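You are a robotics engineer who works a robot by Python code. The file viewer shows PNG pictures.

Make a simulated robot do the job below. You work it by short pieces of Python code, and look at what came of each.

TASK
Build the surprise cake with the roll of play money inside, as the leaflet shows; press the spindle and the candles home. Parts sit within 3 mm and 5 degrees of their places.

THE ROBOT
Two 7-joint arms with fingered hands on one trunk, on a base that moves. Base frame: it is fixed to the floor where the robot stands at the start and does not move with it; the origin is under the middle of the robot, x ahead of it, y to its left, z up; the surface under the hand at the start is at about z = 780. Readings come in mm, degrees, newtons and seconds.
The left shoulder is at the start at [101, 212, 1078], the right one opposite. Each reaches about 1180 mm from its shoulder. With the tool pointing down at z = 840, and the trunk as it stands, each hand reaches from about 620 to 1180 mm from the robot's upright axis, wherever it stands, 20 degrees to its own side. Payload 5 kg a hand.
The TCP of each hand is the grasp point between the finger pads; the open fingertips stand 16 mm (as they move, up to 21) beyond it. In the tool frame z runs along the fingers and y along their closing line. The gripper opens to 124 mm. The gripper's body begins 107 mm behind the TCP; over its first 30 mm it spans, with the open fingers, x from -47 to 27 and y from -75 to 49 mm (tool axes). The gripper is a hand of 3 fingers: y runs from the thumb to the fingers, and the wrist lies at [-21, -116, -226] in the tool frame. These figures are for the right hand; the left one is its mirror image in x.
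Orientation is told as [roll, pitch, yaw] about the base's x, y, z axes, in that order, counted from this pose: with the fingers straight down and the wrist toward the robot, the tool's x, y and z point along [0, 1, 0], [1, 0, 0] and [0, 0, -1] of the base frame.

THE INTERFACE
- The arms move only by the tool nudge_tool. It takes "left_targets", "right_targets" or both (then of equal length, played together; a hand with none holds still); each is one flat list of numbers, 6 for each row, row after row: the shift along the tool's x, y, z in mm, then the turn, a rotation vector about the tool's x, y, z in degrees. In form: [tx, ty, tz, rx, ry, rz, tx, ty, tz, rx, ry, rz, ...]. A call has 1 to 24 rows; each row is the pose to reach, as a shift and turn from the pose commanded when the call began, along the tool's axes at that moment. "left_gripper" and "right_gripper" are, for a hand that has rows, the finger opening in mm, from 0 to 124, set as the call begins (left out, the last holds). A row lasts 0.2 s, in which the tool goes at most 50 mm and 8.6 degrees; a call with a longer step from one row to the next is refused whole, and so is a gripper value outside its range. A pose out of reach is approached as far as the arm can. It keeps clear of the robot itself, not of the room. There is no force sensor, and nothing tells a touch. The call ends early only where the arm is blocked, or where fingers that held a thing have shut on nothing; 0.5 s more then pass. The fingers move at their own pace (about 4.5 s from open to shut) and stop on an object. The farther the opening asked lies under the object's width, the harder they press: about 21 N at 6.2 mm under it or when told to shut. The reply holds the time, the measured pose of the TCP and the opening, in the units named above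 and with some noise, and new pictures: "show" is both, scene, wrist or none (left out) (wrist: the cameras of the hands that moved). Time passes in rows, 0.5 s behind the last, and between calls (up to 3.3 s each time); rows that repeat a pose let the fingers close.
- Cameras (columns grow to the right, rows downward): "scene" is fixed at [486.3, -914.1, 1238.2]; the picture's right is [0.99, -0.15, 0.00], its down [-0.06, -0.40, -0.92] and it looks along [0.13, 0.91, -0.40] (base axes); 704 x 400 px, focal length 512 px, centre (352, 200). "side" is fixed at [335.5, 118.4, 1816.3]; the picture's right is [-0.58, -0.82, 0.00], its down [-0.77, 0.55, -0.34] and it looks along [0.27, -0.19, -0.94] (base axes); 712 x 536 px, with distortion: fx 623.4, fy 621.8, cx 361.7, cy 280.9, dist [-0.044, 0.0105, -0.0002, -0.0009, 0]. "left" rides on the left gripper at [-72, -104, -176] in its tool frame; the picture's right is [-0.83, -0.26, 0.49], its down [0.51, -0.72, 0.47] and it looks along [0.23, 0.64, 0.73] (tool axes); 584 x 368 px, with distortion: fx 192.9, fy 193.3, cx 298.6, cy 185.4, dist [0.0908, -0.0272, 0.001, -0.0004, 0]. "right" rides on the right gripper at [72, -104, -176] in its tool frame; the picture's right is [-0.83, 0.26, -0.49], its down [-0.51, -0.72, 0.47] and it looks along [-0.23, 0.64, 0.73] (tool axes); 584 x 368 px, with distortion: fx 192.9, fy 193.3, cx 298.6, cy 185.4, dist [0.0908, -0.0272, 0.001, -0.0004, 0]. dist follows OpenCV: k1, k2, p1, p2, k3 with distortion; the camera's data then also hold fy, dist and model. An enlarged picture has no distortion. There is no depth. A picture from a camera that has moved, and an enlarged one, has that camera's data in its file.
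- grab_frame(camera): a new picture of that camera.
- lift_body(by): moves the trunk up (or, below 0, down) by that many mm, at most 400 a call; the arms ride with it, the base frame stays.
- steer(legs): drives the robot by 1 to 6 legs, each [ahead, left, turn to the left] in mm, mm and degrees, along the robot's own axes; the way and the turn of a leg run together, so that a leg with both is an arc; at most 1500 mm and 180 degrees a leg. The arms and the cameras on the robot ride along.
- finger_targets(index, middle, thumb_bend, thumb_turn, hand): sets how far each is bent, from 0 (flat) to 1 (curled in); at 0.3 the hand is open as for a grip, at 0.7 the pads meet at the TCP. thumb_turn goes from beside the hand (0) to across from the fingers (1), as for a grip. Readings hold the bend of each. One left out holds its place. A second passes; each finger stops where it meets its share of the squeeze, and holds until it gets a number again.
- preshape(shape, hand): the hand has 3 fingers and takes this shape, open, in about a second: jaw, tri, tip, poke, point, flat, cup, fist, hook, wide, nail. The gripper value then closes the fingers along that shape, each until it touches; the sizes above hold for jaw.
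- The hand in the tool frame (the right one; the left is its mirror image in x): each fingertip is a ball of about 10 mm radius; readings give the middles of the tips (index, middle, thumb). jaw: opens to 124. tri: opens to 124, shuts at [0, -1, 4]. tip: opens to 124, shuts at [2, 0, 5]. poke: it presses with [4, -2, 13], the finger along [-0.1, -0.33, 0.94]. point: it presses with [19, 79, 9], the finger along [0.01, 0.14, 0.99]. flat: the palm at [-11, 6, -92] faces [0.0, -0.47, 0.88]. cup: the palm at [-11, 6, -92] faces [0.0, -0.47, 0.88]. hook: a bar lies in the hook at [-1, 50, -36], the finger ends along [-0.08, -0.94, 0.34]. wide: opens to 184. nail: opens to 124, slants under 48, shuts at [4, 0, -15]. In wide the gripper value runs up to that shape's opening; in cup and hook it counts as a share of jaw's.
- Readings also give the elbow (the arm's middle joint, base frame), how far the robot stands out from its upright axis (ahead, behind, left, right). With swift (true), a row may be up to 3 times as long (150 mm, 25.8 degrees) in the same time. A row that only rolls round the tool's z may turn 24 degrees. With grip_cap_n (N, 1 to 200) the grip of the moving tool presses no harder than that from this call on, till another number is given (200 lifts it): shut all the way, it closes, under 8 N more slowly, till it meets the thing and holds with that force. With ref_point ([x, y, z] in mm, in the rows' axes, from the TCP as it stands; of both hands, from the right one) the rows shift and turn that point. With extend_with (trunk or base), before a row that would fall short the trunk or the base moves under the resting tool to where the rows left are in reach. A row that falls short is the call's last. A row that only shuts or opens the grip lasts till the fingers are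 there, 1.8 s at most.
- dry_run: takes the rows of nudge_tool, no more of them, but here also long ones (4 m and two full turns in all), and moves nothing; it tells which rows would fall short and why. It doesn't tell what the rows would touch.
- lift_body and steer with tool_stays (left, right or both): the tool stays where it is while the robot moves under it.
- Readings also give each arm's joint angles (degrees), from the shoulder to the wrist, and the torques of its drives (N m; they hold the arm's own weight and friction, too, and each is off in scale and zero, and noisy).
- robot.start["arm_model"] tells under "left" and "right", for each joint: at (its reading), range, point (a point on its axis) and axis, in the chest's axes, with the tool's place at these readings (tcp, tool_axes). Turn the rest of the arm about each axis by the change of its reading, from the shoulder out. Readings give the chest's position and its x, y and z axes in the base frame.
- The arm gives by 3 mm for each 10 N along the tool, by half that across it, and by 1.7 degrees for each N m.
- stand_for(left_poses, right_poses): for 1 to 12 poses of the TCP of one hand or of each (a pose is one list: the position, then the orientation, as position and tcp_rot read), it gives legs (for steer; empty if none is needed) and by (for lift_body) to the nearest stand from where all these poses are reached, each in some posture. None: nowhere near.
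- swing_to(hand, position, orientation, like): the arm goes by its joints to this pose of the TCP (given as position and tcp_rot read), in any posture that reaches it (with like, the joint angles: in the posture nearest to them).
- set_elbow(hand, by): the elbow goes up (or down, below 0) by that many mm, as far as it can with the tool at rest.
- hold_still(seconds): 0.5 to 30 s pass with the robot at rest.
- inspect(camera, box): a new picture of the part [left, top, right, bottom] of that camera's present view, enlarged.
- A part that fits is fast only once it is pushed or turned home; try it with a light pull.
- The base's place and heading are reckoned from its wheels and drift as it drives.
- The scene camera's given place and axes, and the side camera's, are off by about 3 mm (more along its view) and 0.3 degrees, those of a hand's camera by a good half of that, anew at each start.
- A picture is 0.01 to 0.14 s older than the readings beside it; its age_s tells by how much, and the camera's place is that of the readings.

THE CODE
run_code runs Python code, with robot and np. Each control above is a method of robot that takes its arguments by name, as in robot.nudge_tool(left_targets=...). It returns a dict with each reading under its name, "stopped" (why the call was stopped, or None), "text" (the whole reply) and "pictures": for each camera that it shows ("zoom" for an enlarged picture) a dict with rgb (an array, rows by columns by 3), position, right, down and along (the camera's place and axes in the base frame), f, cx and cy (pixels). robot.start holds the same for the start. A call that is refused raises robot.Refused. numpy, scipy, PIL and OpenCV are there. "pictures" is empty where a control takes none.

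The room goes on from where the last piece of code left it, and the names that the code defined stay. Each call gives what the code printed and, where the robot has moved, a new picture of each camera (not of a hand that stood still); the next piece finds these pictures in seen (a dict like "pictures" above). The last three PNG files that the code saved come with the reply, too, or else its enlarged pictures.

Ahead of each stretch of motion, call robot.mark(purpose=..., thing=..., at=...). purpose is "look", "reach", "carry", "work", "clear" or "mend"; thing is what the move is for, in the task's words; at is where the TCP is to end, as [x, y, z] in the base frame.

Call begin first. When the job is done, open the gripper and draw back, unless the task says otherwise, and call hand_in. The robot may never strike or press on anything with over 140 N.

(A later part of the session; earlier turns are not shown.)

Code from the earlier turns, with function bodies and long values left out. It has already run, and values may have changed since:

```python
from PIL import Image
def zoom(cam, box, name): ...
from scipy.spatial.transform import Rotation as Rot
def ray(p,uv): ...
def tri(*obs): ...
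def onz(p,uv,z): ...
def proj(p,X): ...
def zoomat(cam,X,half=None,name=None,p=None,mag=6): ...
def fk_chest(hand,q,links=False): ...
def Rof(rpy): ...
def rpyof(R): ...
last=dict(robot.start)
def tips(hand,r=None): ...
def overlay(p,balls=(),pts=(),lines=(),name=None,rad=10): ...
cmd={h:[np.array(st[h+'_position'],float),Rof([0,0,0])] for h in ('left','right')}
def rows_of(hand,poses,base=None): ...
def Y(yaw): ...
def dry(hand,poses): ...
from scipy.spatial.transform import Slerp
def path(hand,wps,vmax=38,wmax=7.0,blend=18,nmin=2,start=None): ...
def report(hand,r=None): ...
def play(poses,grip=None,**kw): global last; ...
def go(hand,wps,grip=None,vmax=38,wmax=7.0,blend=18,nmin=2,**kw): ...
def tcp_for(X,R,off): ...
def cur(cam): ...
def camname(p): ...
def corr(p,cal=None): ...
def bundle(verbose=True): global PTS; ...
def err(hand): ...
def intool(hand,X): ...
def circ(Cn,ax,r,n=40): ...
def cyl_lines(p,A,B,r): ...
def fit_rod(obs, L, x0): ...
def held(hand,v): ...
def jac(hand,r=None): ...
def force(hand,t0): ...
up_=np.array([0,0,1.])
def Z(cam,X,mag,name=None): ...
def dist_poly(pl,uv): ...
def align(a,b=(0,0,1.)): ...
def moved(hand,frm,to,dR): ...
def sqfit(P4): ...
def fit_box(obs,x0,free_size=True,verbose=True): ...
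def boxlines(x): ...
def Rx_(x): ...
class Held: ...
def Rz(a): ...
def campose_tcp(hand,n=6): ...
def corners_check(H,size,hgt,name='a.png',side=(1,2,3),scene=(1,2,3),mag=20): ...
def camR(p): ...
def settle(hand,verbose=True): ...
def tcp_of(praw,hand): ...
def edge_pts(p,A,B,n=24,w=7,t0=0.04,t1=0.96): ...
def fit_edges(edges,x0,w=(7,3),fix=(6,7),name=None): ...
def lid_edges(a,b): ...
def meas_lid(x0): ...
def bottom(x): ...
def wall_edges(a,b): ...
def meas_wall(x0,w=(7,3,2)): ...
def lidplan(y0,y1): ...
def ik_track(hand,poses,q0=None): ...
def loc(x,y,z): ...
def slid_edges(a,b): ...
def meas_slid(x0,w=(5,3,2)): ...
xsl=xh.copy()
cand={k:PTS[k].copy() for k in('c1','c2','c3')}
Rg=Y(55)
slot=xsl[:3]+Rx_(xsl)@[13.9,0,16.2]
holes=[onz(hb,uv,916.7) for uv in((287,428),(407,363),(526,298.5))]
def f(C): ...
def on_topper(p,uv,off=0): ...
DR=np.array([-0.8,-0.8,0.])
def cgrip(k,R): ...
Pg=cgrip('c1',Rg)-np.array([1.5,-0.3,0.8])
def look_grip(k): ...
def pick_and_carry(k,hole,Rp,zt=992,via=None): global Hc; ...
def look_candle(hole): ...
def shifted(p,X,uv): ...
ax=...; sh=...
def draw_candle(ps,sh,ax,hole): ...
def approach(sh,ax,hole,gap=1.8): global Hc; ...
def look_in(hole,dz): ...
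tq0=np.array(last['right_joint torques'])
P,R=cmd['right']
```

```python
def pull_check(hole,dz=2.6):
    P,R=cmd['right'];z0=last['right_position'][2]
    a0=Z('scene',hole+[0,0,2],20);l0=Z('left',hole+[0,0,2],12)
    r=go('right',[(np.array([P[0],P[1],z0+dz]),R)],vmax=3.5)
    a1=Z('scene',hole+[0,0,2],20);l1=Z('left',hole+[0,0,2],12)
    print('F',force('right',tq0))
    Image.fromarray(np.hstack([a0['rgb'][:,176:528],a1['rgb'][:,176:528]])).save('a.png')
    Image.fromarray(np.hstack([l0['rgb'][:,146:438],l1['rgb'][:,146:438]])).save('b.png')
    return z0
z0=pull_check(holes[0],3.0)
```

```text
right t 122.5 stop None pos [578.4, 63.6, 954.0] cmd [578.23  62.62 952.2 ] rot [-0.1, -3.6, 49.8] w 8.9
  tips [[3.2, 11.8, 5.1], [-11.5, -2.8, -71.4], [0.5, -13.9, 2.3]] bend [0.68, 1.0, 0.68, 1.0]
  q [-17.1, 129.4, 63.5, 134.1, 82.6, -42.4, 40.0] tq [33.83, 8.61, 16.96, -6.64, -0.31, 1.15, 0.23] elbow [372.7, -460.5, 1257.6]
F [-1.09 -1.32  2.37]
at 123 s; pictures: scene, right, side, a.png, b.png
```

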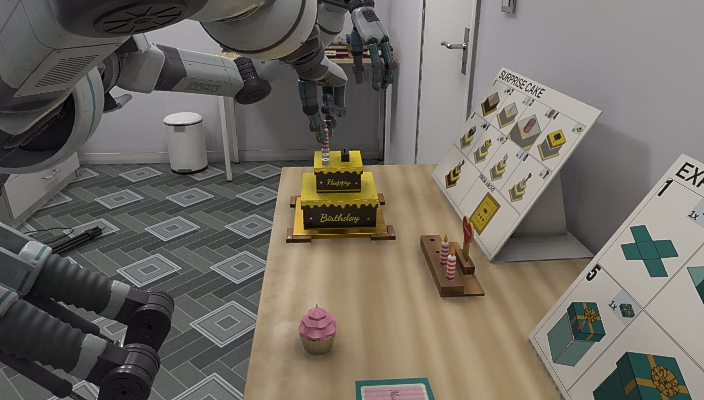

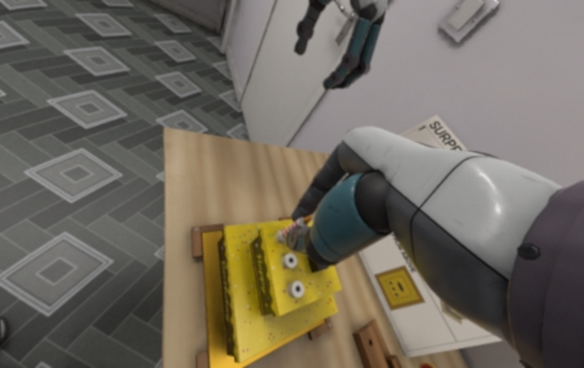

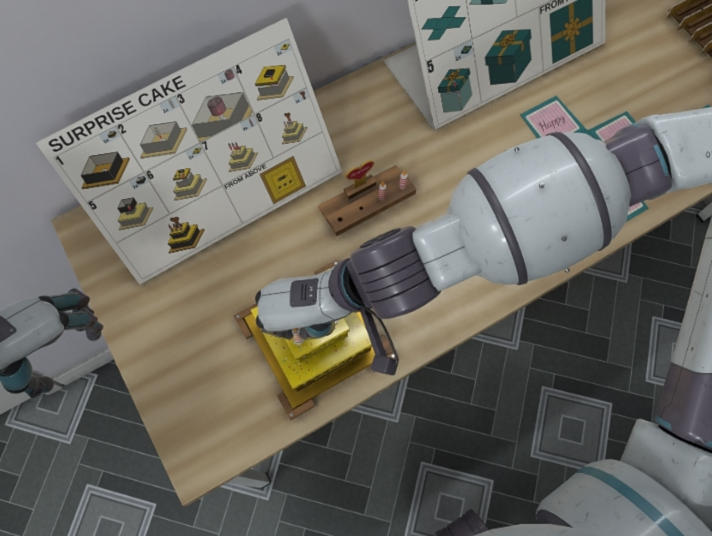

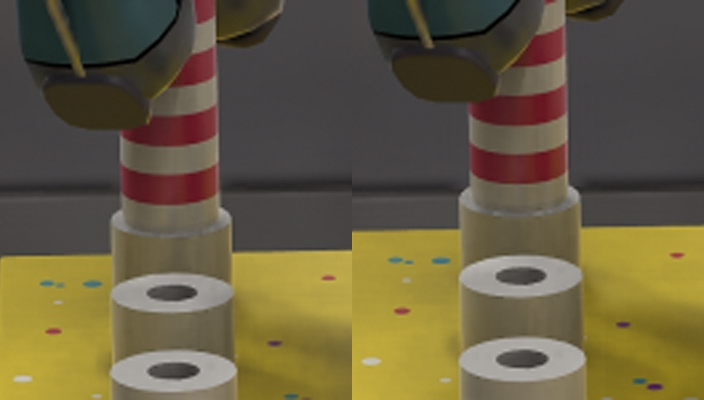

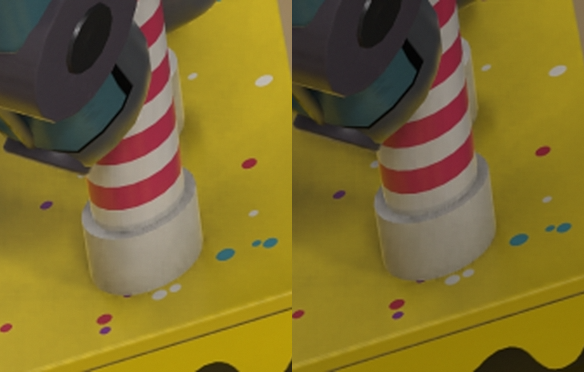

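```python
def release_and_reach(z0,k,yaw):
    global Rg,Pg
    P,R=cmd['right'];P=np.array([P[0],P[1],z0-0.8])
    r=go('right',[(P,R)],vmax=2.5)
    robot.mark(purpose='clear',thing='candle',at=[float(x) for x in P+[0,0,55]])
    r=play({'right':[(P,R)]},{'right':30})
    Rg=Y(yaw);Pg=cgrip(k,Rg)-np.array([0.8,-0.5,1.0])
    robot.mark(purpose='reach',thing='candle',at=[float(x) for x in Pg])
    Rm=Slerp([0,1],Rot.from_matrix([R,Rg]))(0.5).as_matrix()
    r=go('right',[(P+[0,0,65],R),([665,-70,1000],Rm),(Pg+[0,0,105],Rg),(Pg+[0,0,45],Rg)],vmax=30,blend=9)
    X=np.array([cand[k][0],cand[k][1],last['right_position'][2]-4.3]);print('candle in tool',intool('right',X-DR))
    T=tips('right')+DR
    ua=Z('scene',cand[k]+[8,0,15],5);ub=Z('side',cand[k],7)
    for p,n in((ua,'a.png'),(ub,'b.png')): overlay(p,T[[0,2]],[X,cand[k]],name=n)
    hb=Z('side',xsl[:3]+[0,0,10],7);overlay(hb,[],holes+[slot]+[h+58.7*up_ for h in holes[:1]],name='c.png')
    return ua,ub,hb
ua,ub,hb=release_and_reach(z0,'c2',118)
```

```text
right t 123.5 stop None pos [578.8, 63.8, 950.5] cmd [578.23  62.62 948.4 ] rot [-0.1, -3.6, 49.8] w 8.9
  tips [[3.2, 11.8, 5.1], [-11.5, -2.8, -71.4], [0.5, -13.9, 2.3]] bend [0.68, 1.0, 0.68, 1.0]
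  q [-17.3, 129.4, 63.3, 134.2, 82.2, -42.2, 40.3] tq [32.0, 9.49, 14.82, -6.49, -0.26, 0.77, 0.22] elbow [378.6, -460.0, 1258.1]
right t 125.2 stop None pos [578.8, 63.6, 950.1] cmd [578.23  62.62 948.4 ] rot [-0.1, -3.7, 49.8] w 31.9
  tips [[1.3, 25.4, 5.3], [-12.2, -4.3, -57.8], [0.0, -26.1, 3.1]] bend [0.6, 0.94, 0.6, 1.0]
  q [-17.4, 129.4, 63.3, 134.2, 82.1, -42.2, 40.3] tq [32.53, 10.06, 15.49, -6.58, -0.35, 1.1, 0.22] elbow [378.6, -460.0, 1258.1]
right t 129.2 stop None pos [743.6, -210.9, 881.0] cmd [ 744.02 -209.28  878.  ] rot [-0.1, 0.0, 117.5] w 32.0
  tips [[1.3, 25.4, 5.3], [-11.3, -4.1, -56.8], [0.0, -26.1, 3.1]] bend [0.6, 0.93, 0.6, 1.0]
  q [-42.7, 126.5, 76.7, 82.1, 134.0, -87.0, -92.1] tq [44.91, 4.57, 18.31, -1.32, 1.04, -0.33, 0.26] elbow [409.7, -477.3, 1129.6]
candle in tool [-0.11 -1.38  4.3 ]
at 129 s; pictures: scene, right, side, a.png, b.png, c.png
```

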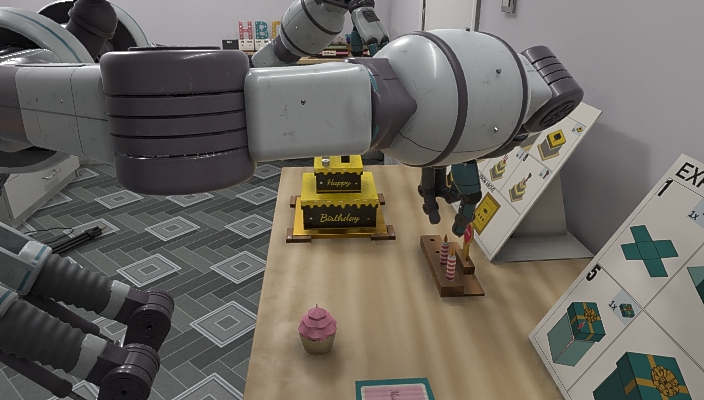

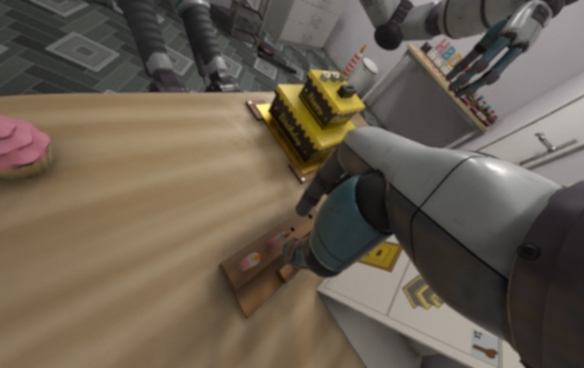

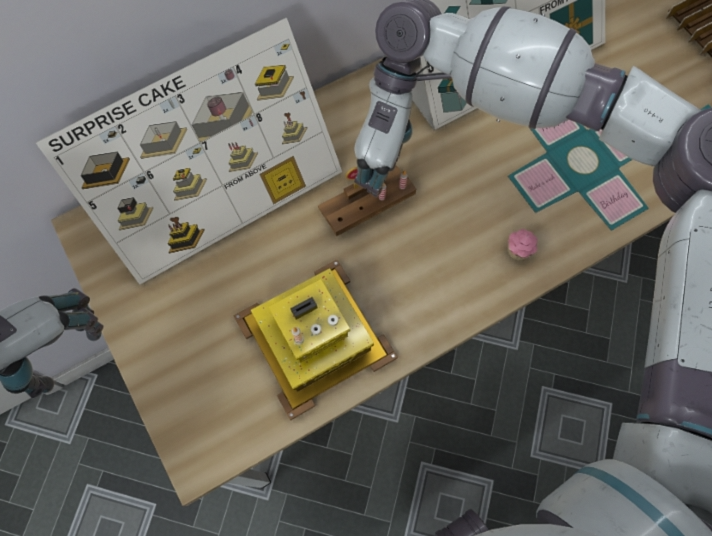

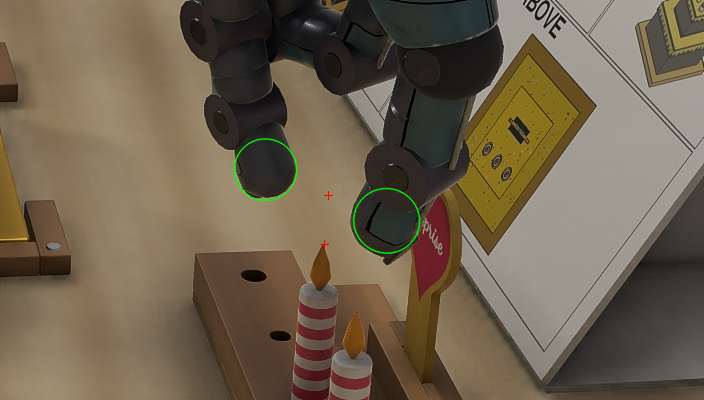

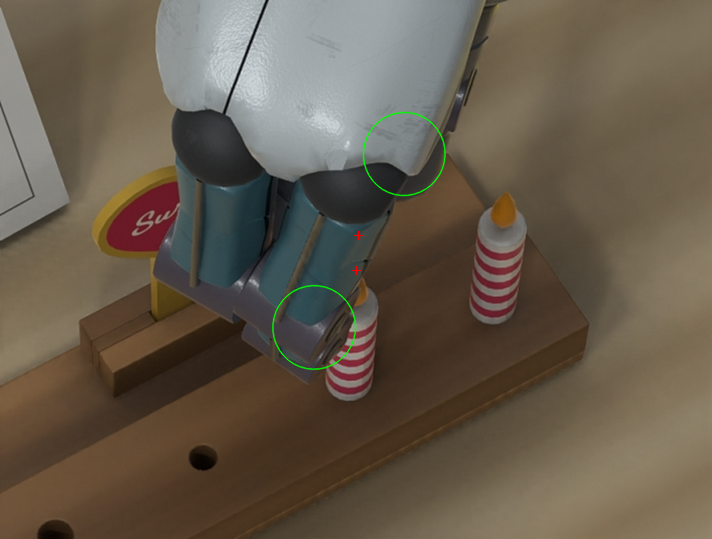

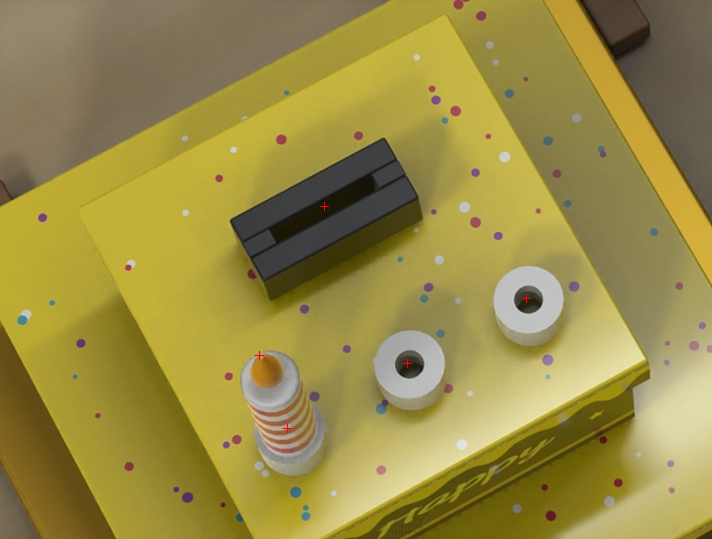

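```python
holes[1]=onz(hb,(409.5,364),916.7);holes[2]=onz(hb,(529,299.5),916.7);print(holes)
cand['c2'][0]=743.2
def descend(k):
    X=np.array([cand[k][0],cand[k][1],last['right_position'][2]-4.3]);c=intool('right',X-DR)
    P,R=cmd['right'];P=P+R@np.array([c[0]-1.6,c[1]+1.0,0]);P[2]=833.0
    r=go('right',[(P,R)],vmax=13)
    return look_grip(k)
ua,ub,uc=descend('c2')
```

```text
[array([579.74,  63.72, 916.7 ]), array([576.37,  34.7 , 916.7 ]), array([573.43,   5.85, 916.7 ])]
right t 130.6 stop None pos [745.1, -209.6, 834.4] cmd [ 745.37 -208.81  833.  ] rot [-0.1, 0.1, 117.5] w 32.0
  tips [[1.3, 25.4, 5.3], [-11.3, -4.1, -56.8], [0.0, -26.1, 3.1]] bend [0.6, 0.93, 0.6, 1.0]
  q [-45.4, 126.7, 75.3, 82.0, 133.1, -83.8, -94.3] tq [45.2, 4.48, 19.32, -2.11, 1.12, -0.26, 0.13] elbow [413.4, -474.1, 1112.2]
candle in tool [ 2.12 -1.67  4.3 ]
at 131 s; pictures: scene, right, side, a.png, b.png, c.png
```

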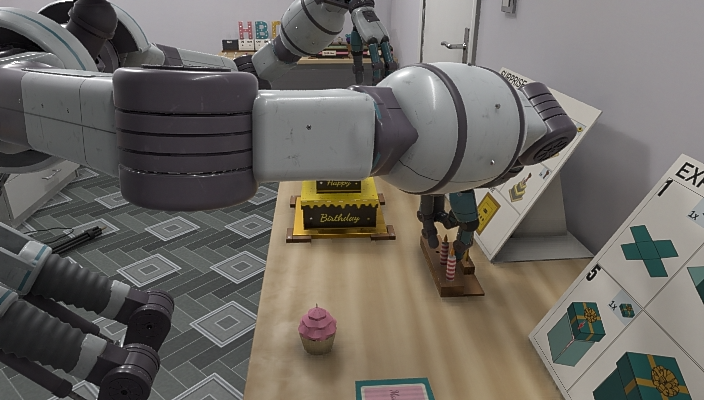

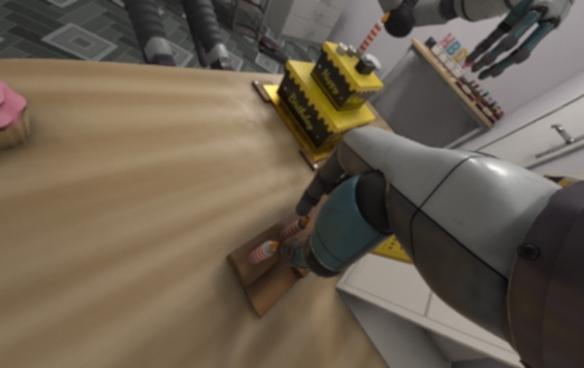

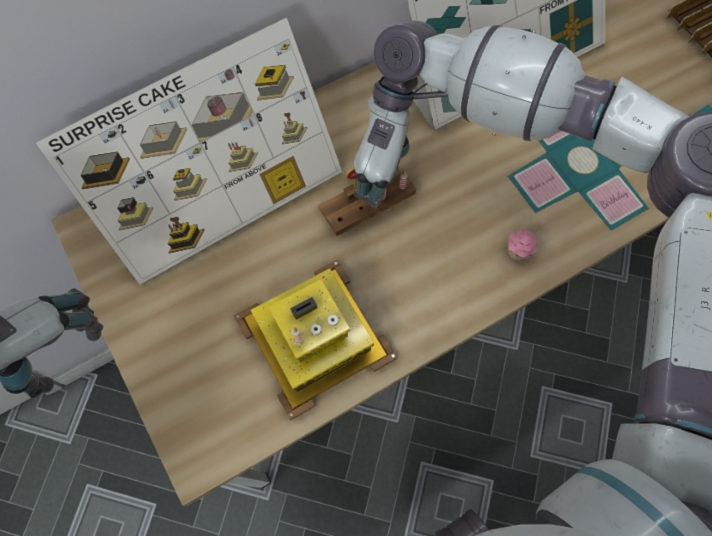

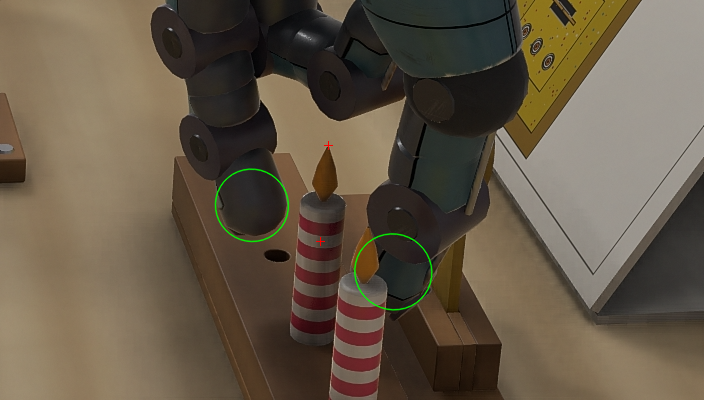

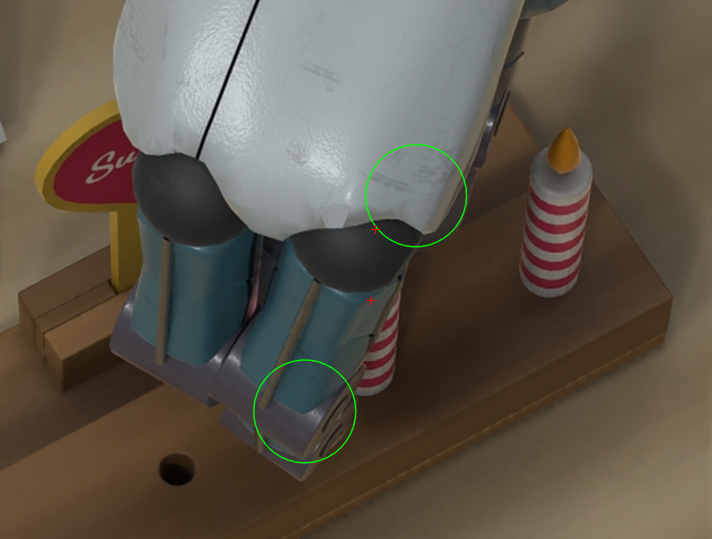

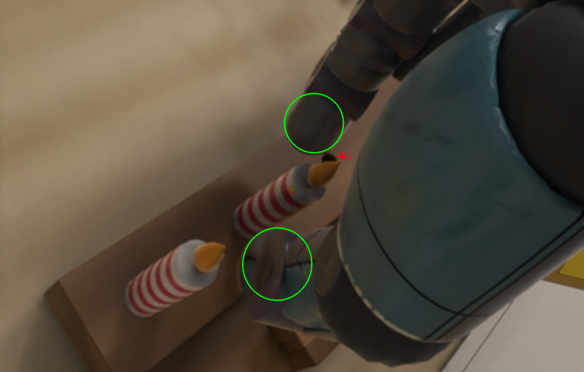

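```python
Rp=Y(28)
if pick_and_carry('c2',holes[1],Rp,via=[([685,-125,975],Y(80))]):
    ua,ub,ul,uc=look_candle(holes[1])
    X=Hc.pose()[0]+DR
    for p in (ua,ub,ul): print('hole,tip,shoulder,top,flame',np.round(proj(p,[holes[1],X-9*up_,X,X+42*up_,X+58.7*up_]),1).tolist())
```

```text
right t 132.5 stop None pos [745.0, -209.5, 834.8] cmd [ 745.37 -208.81  833.  ] rot [-0.1, 0.1, 117.5] w 10.1
  tips [[2.4, 12.4, 5.8], [-12.0, -3.9, -64.3], [-1.4, -13.6, 3.1]] bend [0.68, 0.97, 0.67, 1.0]
  q [-45.4, 126.7, 75.3, 82.0, 133.1, -83.8, -94.3] tq [43.37, 5.26, 17.81, -2.79, 1.28, -0.39, 0.3] elbow [415.9, -474.6, 1113.9]
off [ 1.4 -0.6 34.1]
right t 137.4 stop None pos [580.2, 35.1, 967.1] cmd [577.56  34.55 966.8 ] rot [-0.2, -0.1, 27.5] w 10.7
  tips [[2.4, 12.4, 5.8], [-11.8, -2.8, -70.9], [0.5, -14.0, 3.3]] bend [0.68, 1.0, 0.67, 1.0]
  q [-14.4, 130.2, 65.2, 136.5, 77.5, -57.3, 65.0] tq [31.32, 9.71, 15.83, -7.09, -0.92, 0.65, 0.12] elbow [369.3, -456.6, 1273.1]
shoulder by readings [578.33  35.19 932.99]
hole,tip,shoulder,top,flame [[346.4, 320.8], [353.6, 291.2], [352.8, 255.8], [349.3, 86.8], [347.8, 18.0]]
hole,tip,shoulder,top,flame [[376.9, 316.5], [363.5, 295.0], [359.1, 278.8], [337.7, 198.6], [328.7, 164.7]]
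hole,tip,shoulder,top,flame [[316.3, 274.1], [304.6, 253.4], [299.8, 221.1], [274.8, 53.4], [263.5, -22.5]]
at 137 s; pictures: scene, right, side, a.png, b.png, c.png
```

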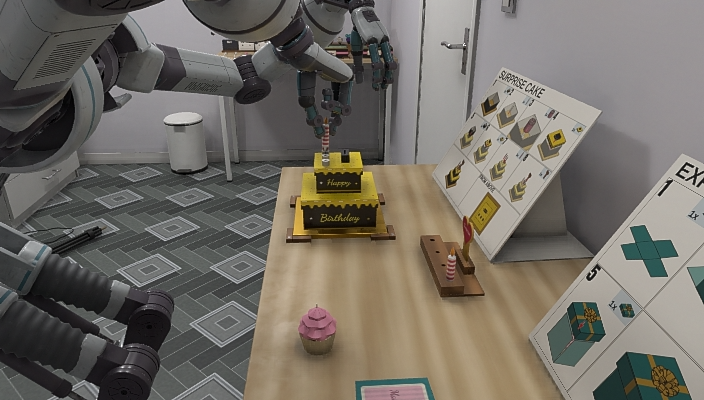

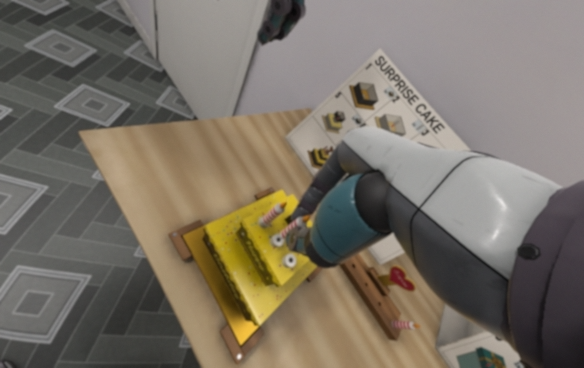

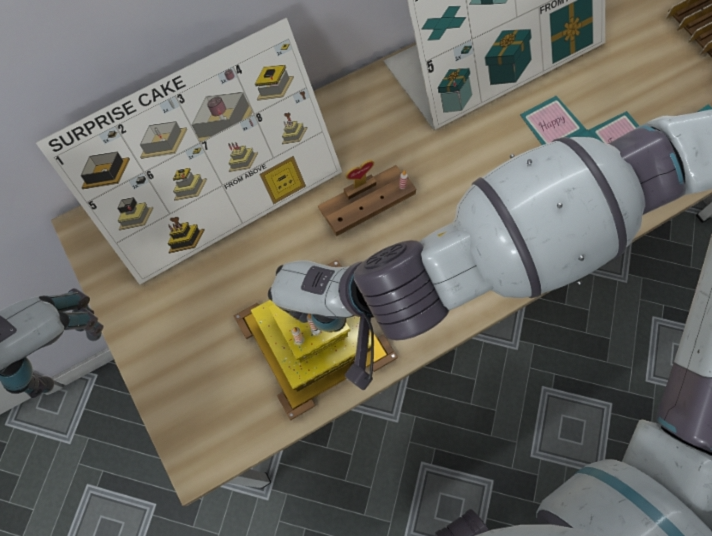

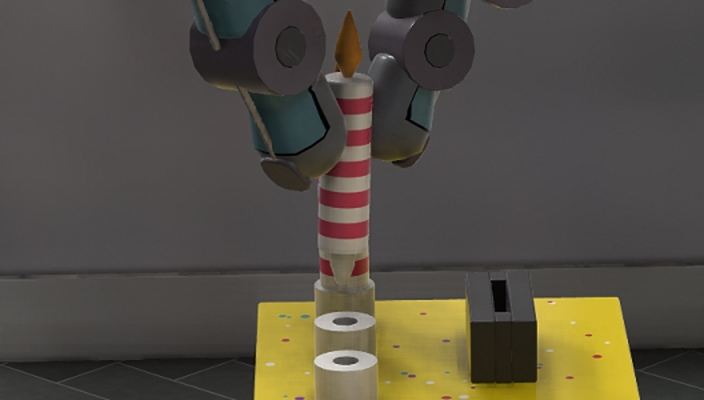

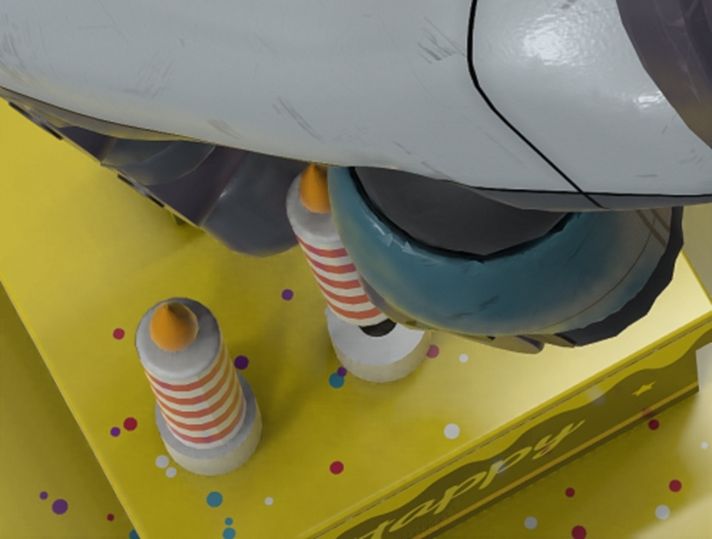

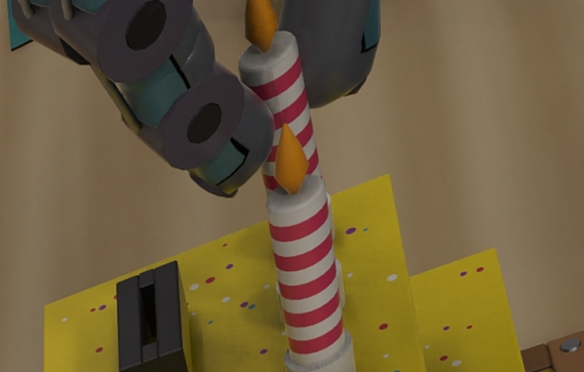

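```python
ua2=shifted(ua,holes[1],(345,321));ub2=ub
sh,ax=fit_rod([(ua2,(342,284),-9,1),(ua2,(343,247),0,1),(ua2,(349,80),42,1),(ua2,(350,10),58.5,1),(ub2,(314,162),58.5,.7),(ub2,(327,202),42,1),(ub2,(365,286),0,1)],58.7,holes[1]+[0,0,17])
def draw_candle(ps,sh,ax,hole):
    for p,n in zip(ps,('a.png','b.png','c.png')): overlay(p,[],[hole,sh+58.5*ax],cyl_lines(p,sh,sh+42*ax,6)+[circ(sh-9*ax,ax,1.6)],name=n)
draw_candle((ua2,ub2,uc),sh,ax,holes[1]);print(sh-9*ax,holes[1])
```

```text
shift [-1.38  0.21]
shoulder [576.37  35.49 934.82] tilt deg [2.96 1.47] res [ 0.02  0.14  0.02  0.42 -0.24 -0.42 -0.   -0.05 -0.14  0.08  0.11 -0.38 -0.15  0.16]
[575.91  35.26 925.84] [576.37  34.7  916.7 ]
at 137 s; pictures: a.png, b.png, c.png
```

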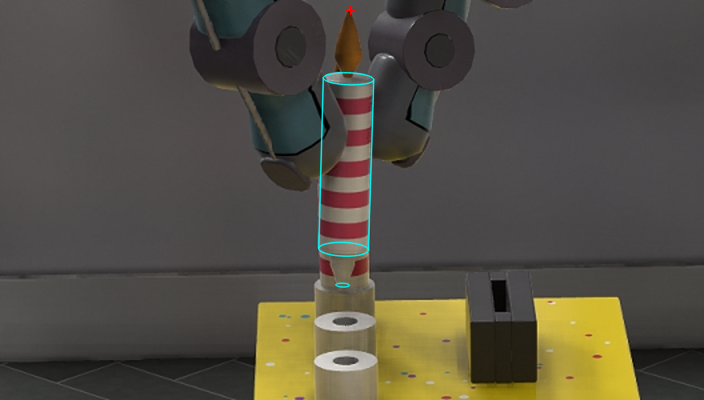

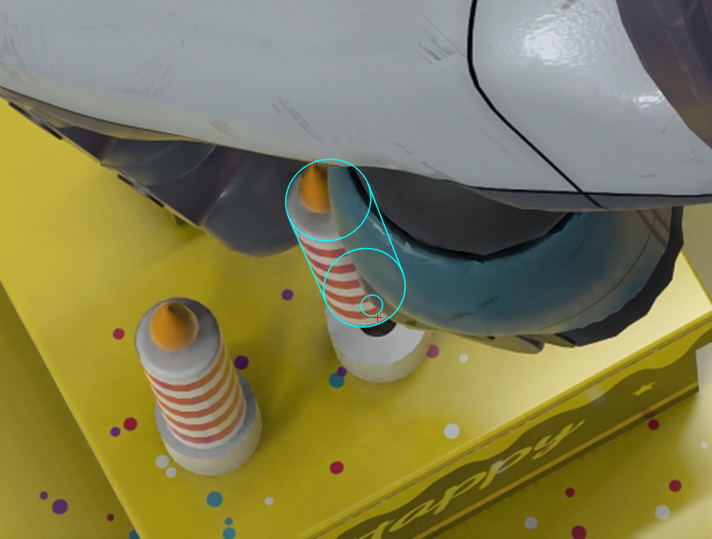

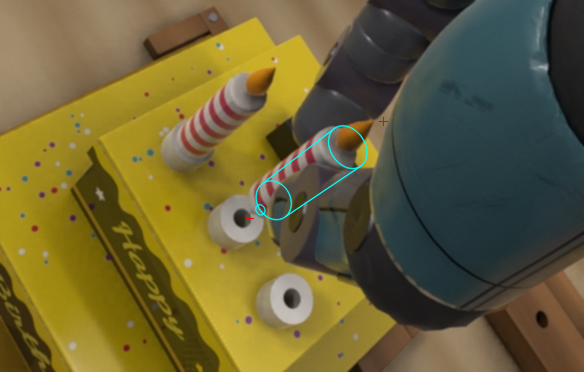

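```python
ua,ub,ul=approach(sh+np.array([-0.6,0.3,0]),ax,holes[1],gap=2.2)
Hc.p=Hc.p+np.array([0.6,-0.3,0])@Rof(last['right_tcp_rot'])
uc=Z('right',holes[1]+[0,0,10],6,'c.png')
```

```text
right t 138.6 stop None pos [579.2, 32.6, 960.2] cmd [576.51  32.64 959.88] rot [0.0, -3.4, 27.6] w 10.7
  tips [[2.4, 12.4, 5.8], [-11.8, -2.8, -70.9], [0.5, -14.0, 3.3]] bend [0.68, 1.0, 0.67, 1.0]
  q [-15.3, 128.5, 64.6, 138.8, 71.7, -56.1, 68.1] tq [31.56, 10.21, 15.71, -6.06, -0.69, 0.66, 0.41] elbow [364.8, -466.5, 1267.0]
by readings [576.37  34.25 927.84] [ 0.12 -0.23]
ideal hole,tip,shoulder,flame [[354.4, 323.2], [354.2, 314.6], [353.4, 279.3], [348.2, 42.3]]
ideal hole,tip,shoulder,flame [[367.3, 310.0], [366.1, 305.3], [361.0, 286.1], [325.6, 151.1]]
ideal hole,tip,shoulder,flame [[306.2, 272.2], [304.8, 262.5], [299.0, 221.8], [254.9, -84.6]]
at 139 s; pictures: scene, right, side, a.png, b.png, c.png
```

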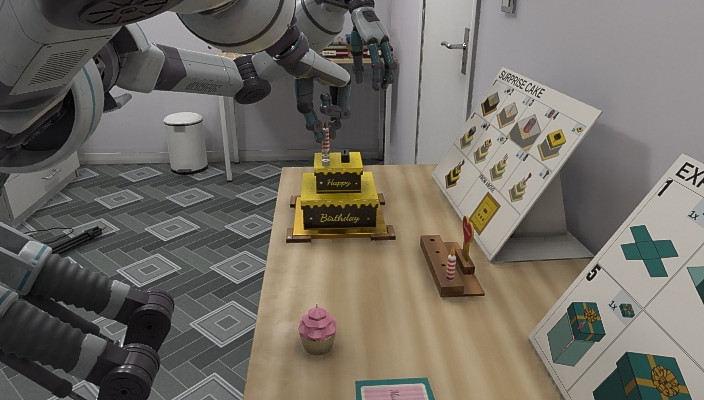

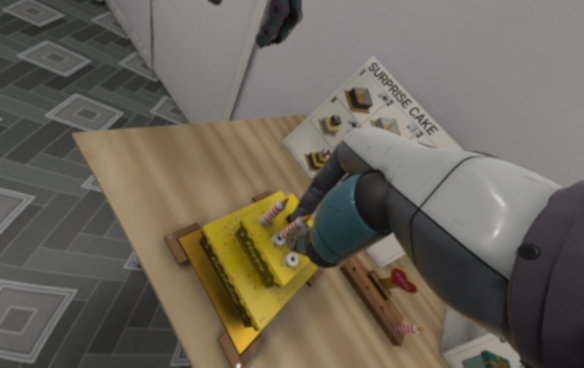

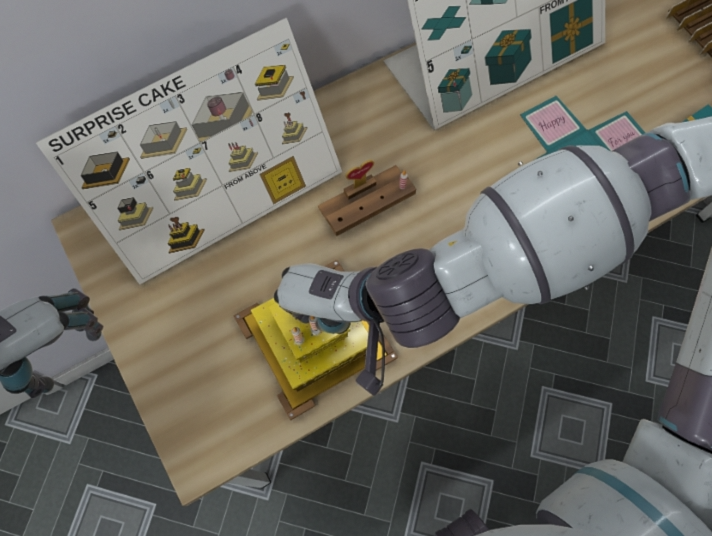

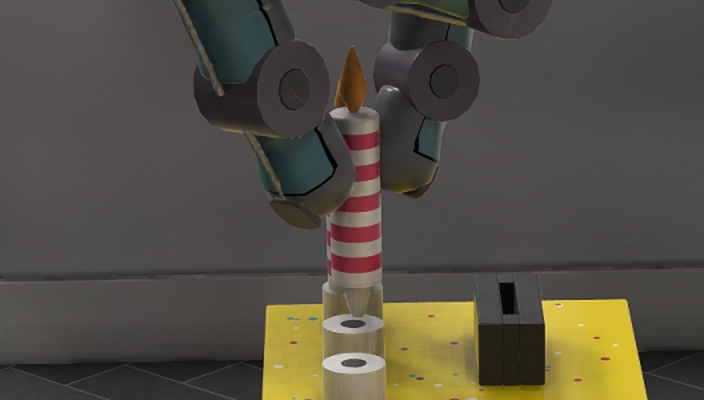

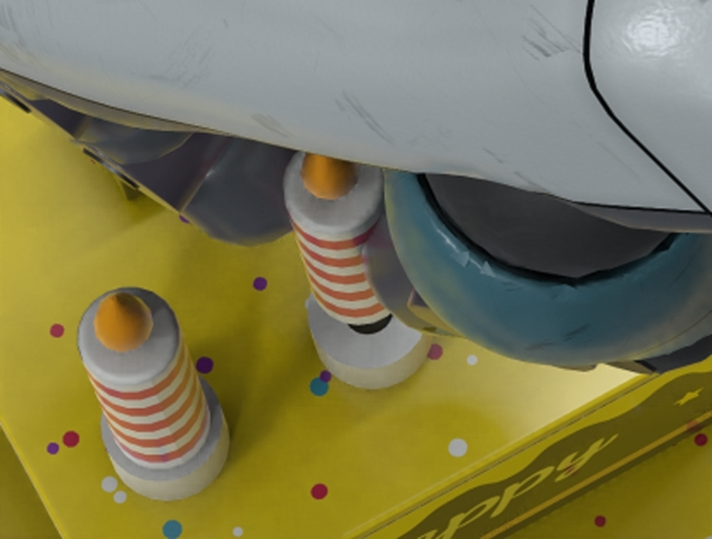

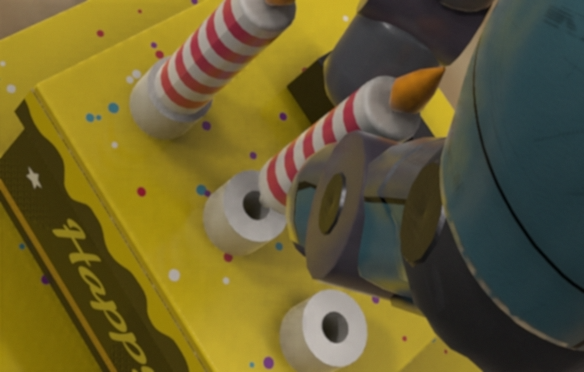

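```python
tq0=np.array(last['right_joint torques'])
P,R=cmd['right'];P=P+[-0.95,0.25,0]
robot.mark(purpose='work',thing='candle',at=[float(x) for x in P-[0,0,11]])
r=play({'right':[(P-[0,0,d],R) for d in (0.2,0.8,2,3.7,5.5)]})
ua,ub,ul=look_in(holes[1],5.3)
```

```text
right t 139.9 stop None pos [575.8, 33.8, 954.8] cmd [575.56  32.89 954.38] rot [0.0, -3.3, 27.6] w 10.7
  tips [[2.4, 12.4, 5.8], [-11.8, -2.8, -70.9], [0.5, -14.0, 3.3]] bend [0.68, 1.0, 0.67, 1.0]
  q [-15.6, 128.6, 64.2, 139.1, 70.7, -56.0, 68.8] tq [30.05, 9.13, 15.01, -5.25, -0.91, 0.57, 0.21] elbow [366.8, -464.2, 1266.2]
by readings [-2.86  0.42  5.74] [ 0.21 -0.19] F [ 1.1   0.01 -2.04]
at 140 s; pictures: scene, right, side, a.png, b.png, c.png
```

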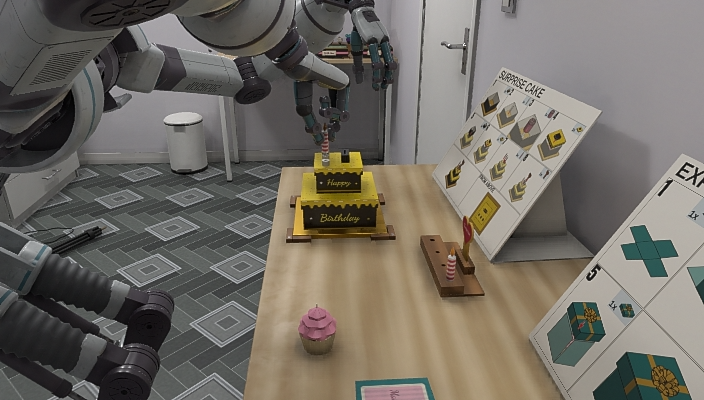

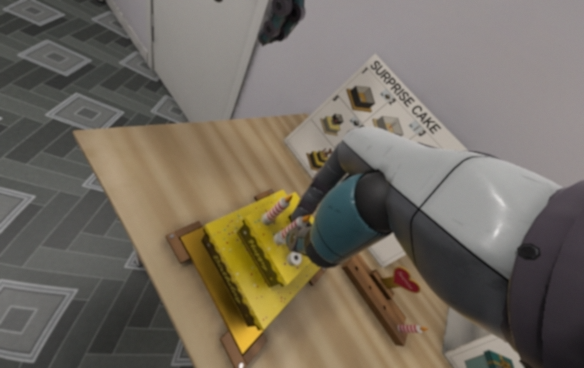

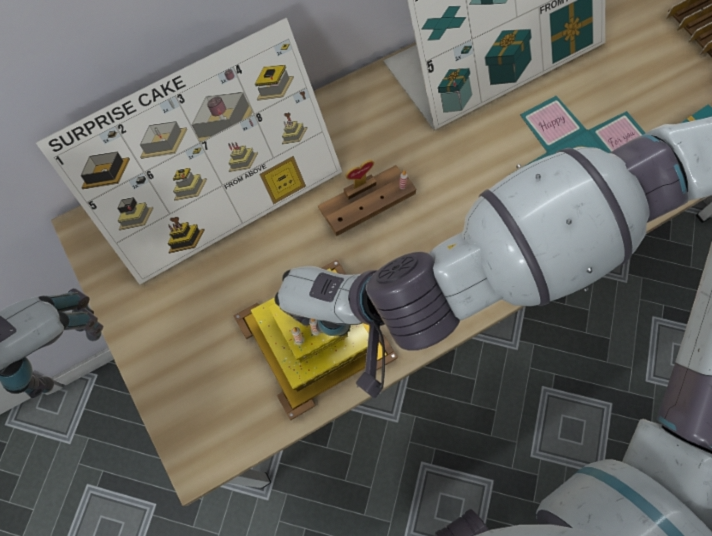

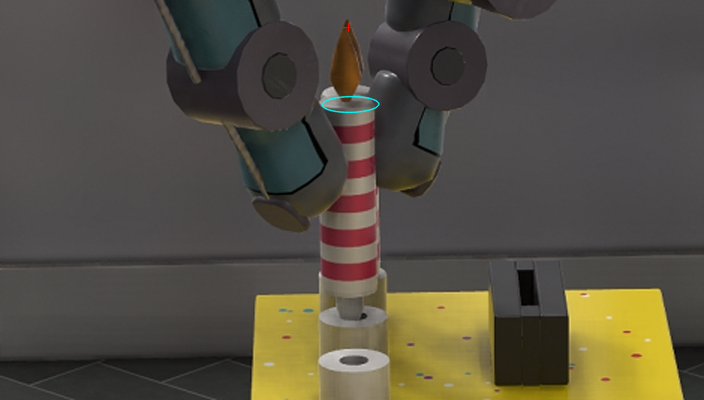

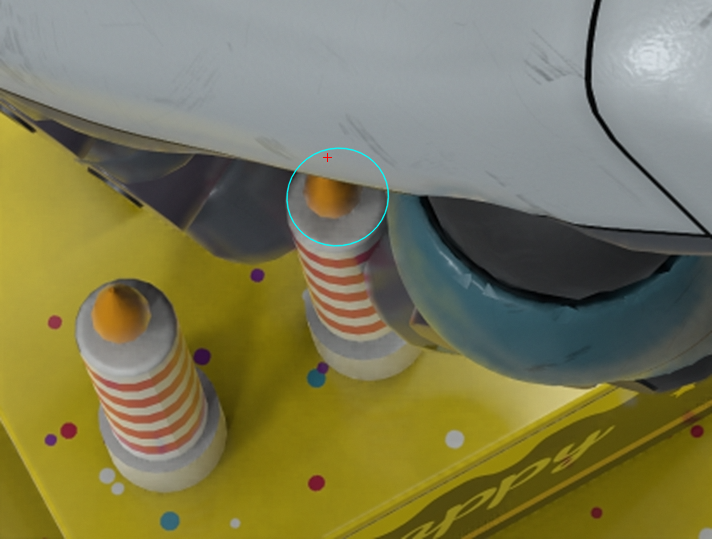

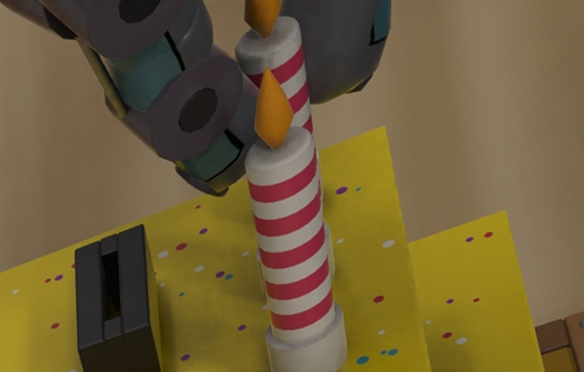

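```python
P,R=cmd['right']
r=play({'right':[(P+np.array([0.6,-0.2,0])*min(1,d/2.5)-[0,0,d],R) for d in (1.2,3,5,7,9,10.8,12)]},grip_cap_n=17)
ua,ub,ul=look_in(holes[1],0)
Image.open('a.png').save('c.png')
if (Hc.pose()[0]-holes[1])[2]<0.8: z0=pull_check(holes[1],2.3)
```

```text
right t 141.6 stop None pos [578.1, 33.9, 948.5] cmd [576.16  32.69 942.38] rot [0.1, -3.5, 27.6] w 8.8
  tips [[2.4, 12.4, 5.8], [-11.8, -2.8, -70.9], [0.5, -14.0, 3.3]] bend [0.68, 1.0, 0.67, 1.0]
  q [-16.2, 128.7, 63.6, 139.2, 69.3, -55.6, 69.5] tq [25.8, 12.09, 10.32, -5.44, 0.04, 0.1, 0.04] elbow [366.7, -466.0, 1261.3]
by readings [-0.48  0.62 -0.55] [ 0.08 -0.37] F [  2.71   1.26 -13.22]
right t 142.7 stop None pos [577.6, 33.5, 951.7] cmd [576.16  32.69 950.8 ] rot [0.1, -3.3, 27.6] w 8.7
  tips [[2.4, 12.4, 5.8], [-11.8, -2.8, -70.9], [0.5, -14.0, 3.3]] bend [0.68, 1.0, 0.67, 1.0]
  q [-15.7, 128.7, 63.7, 139.2, 70.1, -55.7, 69.2] tq [31.66, 10.09, 15.4, -5.53, -0.66, 0.4, 0.13] elbow [365.7, -468.9, 1266.3]
F [-0.8  -1.68  0.29]
at 143 s; pictures: scene, right, side, c.png, a.png, b.png
```

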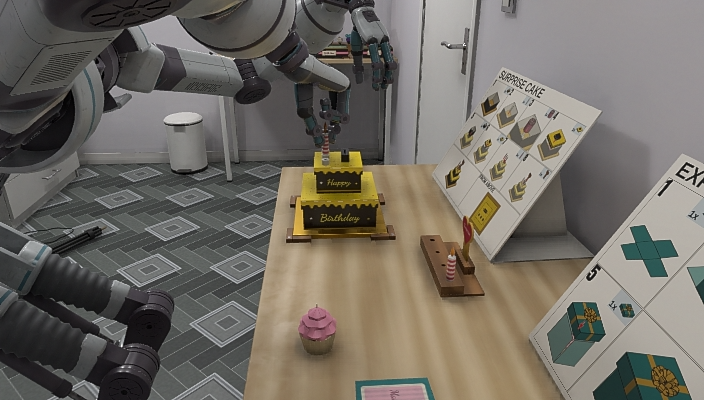

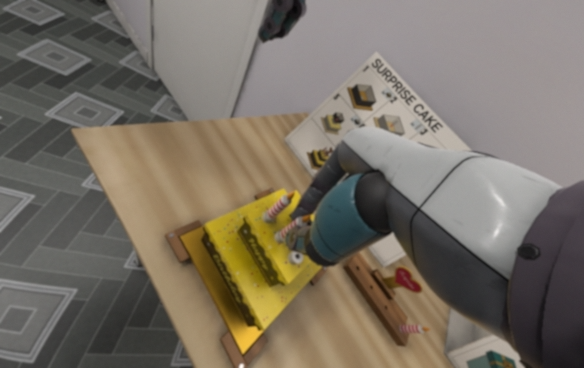

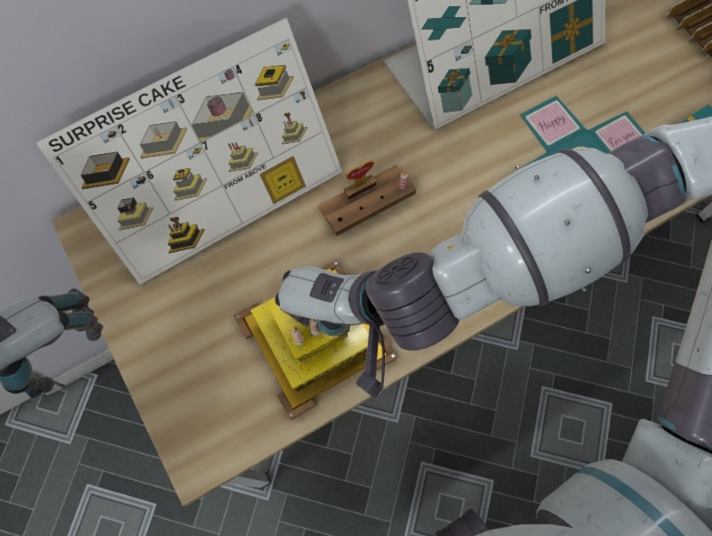

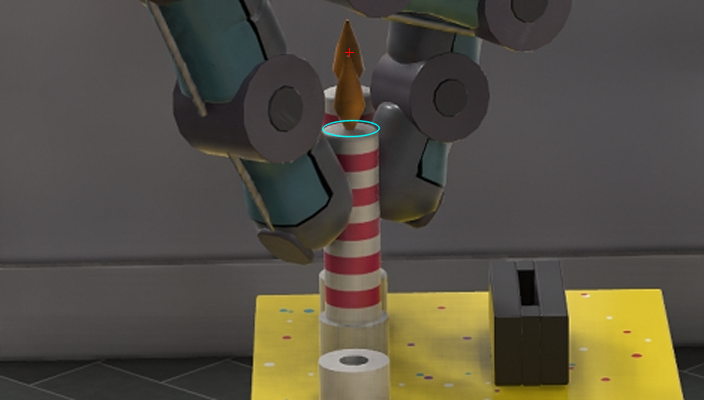

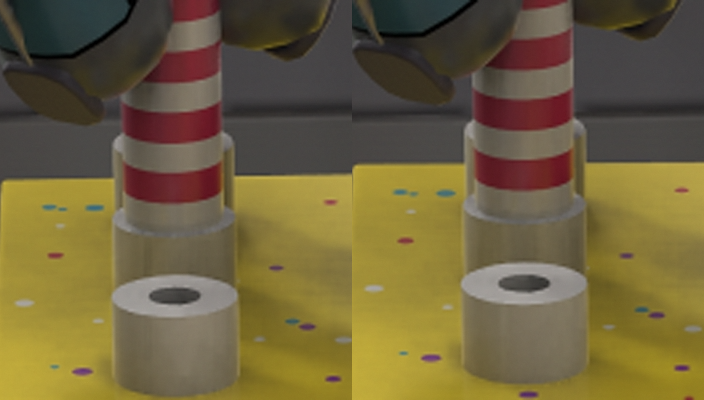

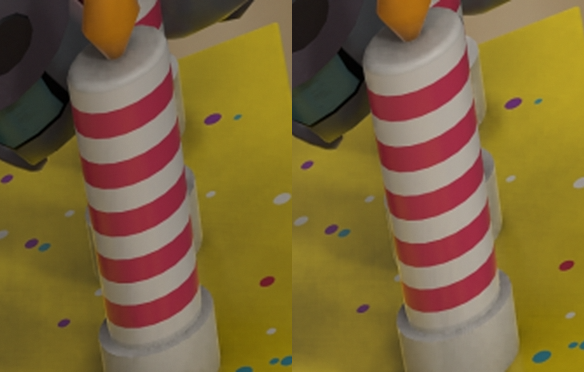

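```python
cand['c3'][0]=739.5
ua,ub,hb=release_and_reach(z0,'c3',88)
```

```text
right t 143.7 stop None pos [578.0, 33.1, 949.2] cmd [576.16  32.69 947.7 ] rot [0.1, -3.3, 27.6] w 8.7
  tips [[2.4, 12.4, 5.8], [-11.8, -2.8, -70.9], [0.5, -14.0, 3.3]] bend [0.68, 1.0, 0.67, 1.0]
  q [-15.9, 128.8, 63.5, 139.2, 69.7, -55.6, 69.4] tq [29.31, 10.8, 14.12, -5.14, -0.67, 0.46, 0.22] elbow [368.9, -464.6, 1267.7]
right t 145.2 stop None pos [576.9, 33.4, 948.6] cmd [576.16  32.69 947.7 ] rot [0.1, -3.3, 27.6] w 30.8
  tips [[1.9, 25.2, 5.0], [-13.0, -4.0, -57.7], [0.4, -26.5, 3.5]] bend [0.59, 0.94, 0.6, 1.0]
  q [-16.0, 128.8, 63.5, 139.3, 69.5, -55.6, 69.4] tq [31.76, 11.0, 16.08, -6.86, -0.86, 0.54, 0.1] elbow [368.9, -464.6, 1267.7]
right t 149.1 stop None pos [741.0, -254.2, 880.4] cmd [ 741.06 -253.55  878.  ] rot [-0.2, 0.1, 87.5] w 31.1
  tips [[1.9, 25.2, 5.0], [-13.6, -4.3, -57.4], [0.4, -26.5, 3.5]] bend [0.59, 0.93, 0.6, 1.0]
  q [-38.1, 116.9, 72.1, 89.3, 131.3, -70.4, -70.0] tq [38.82, 7.88, 17.74, -2.61, 1.16, 0.35, 0.11] elbow [340.9, -521.0, 1131.6]
candle in tool [ 0.64 -1.62  4.3 ]
at 149 s; pictures: scene, right, side, a.png, b.png, c.png
```

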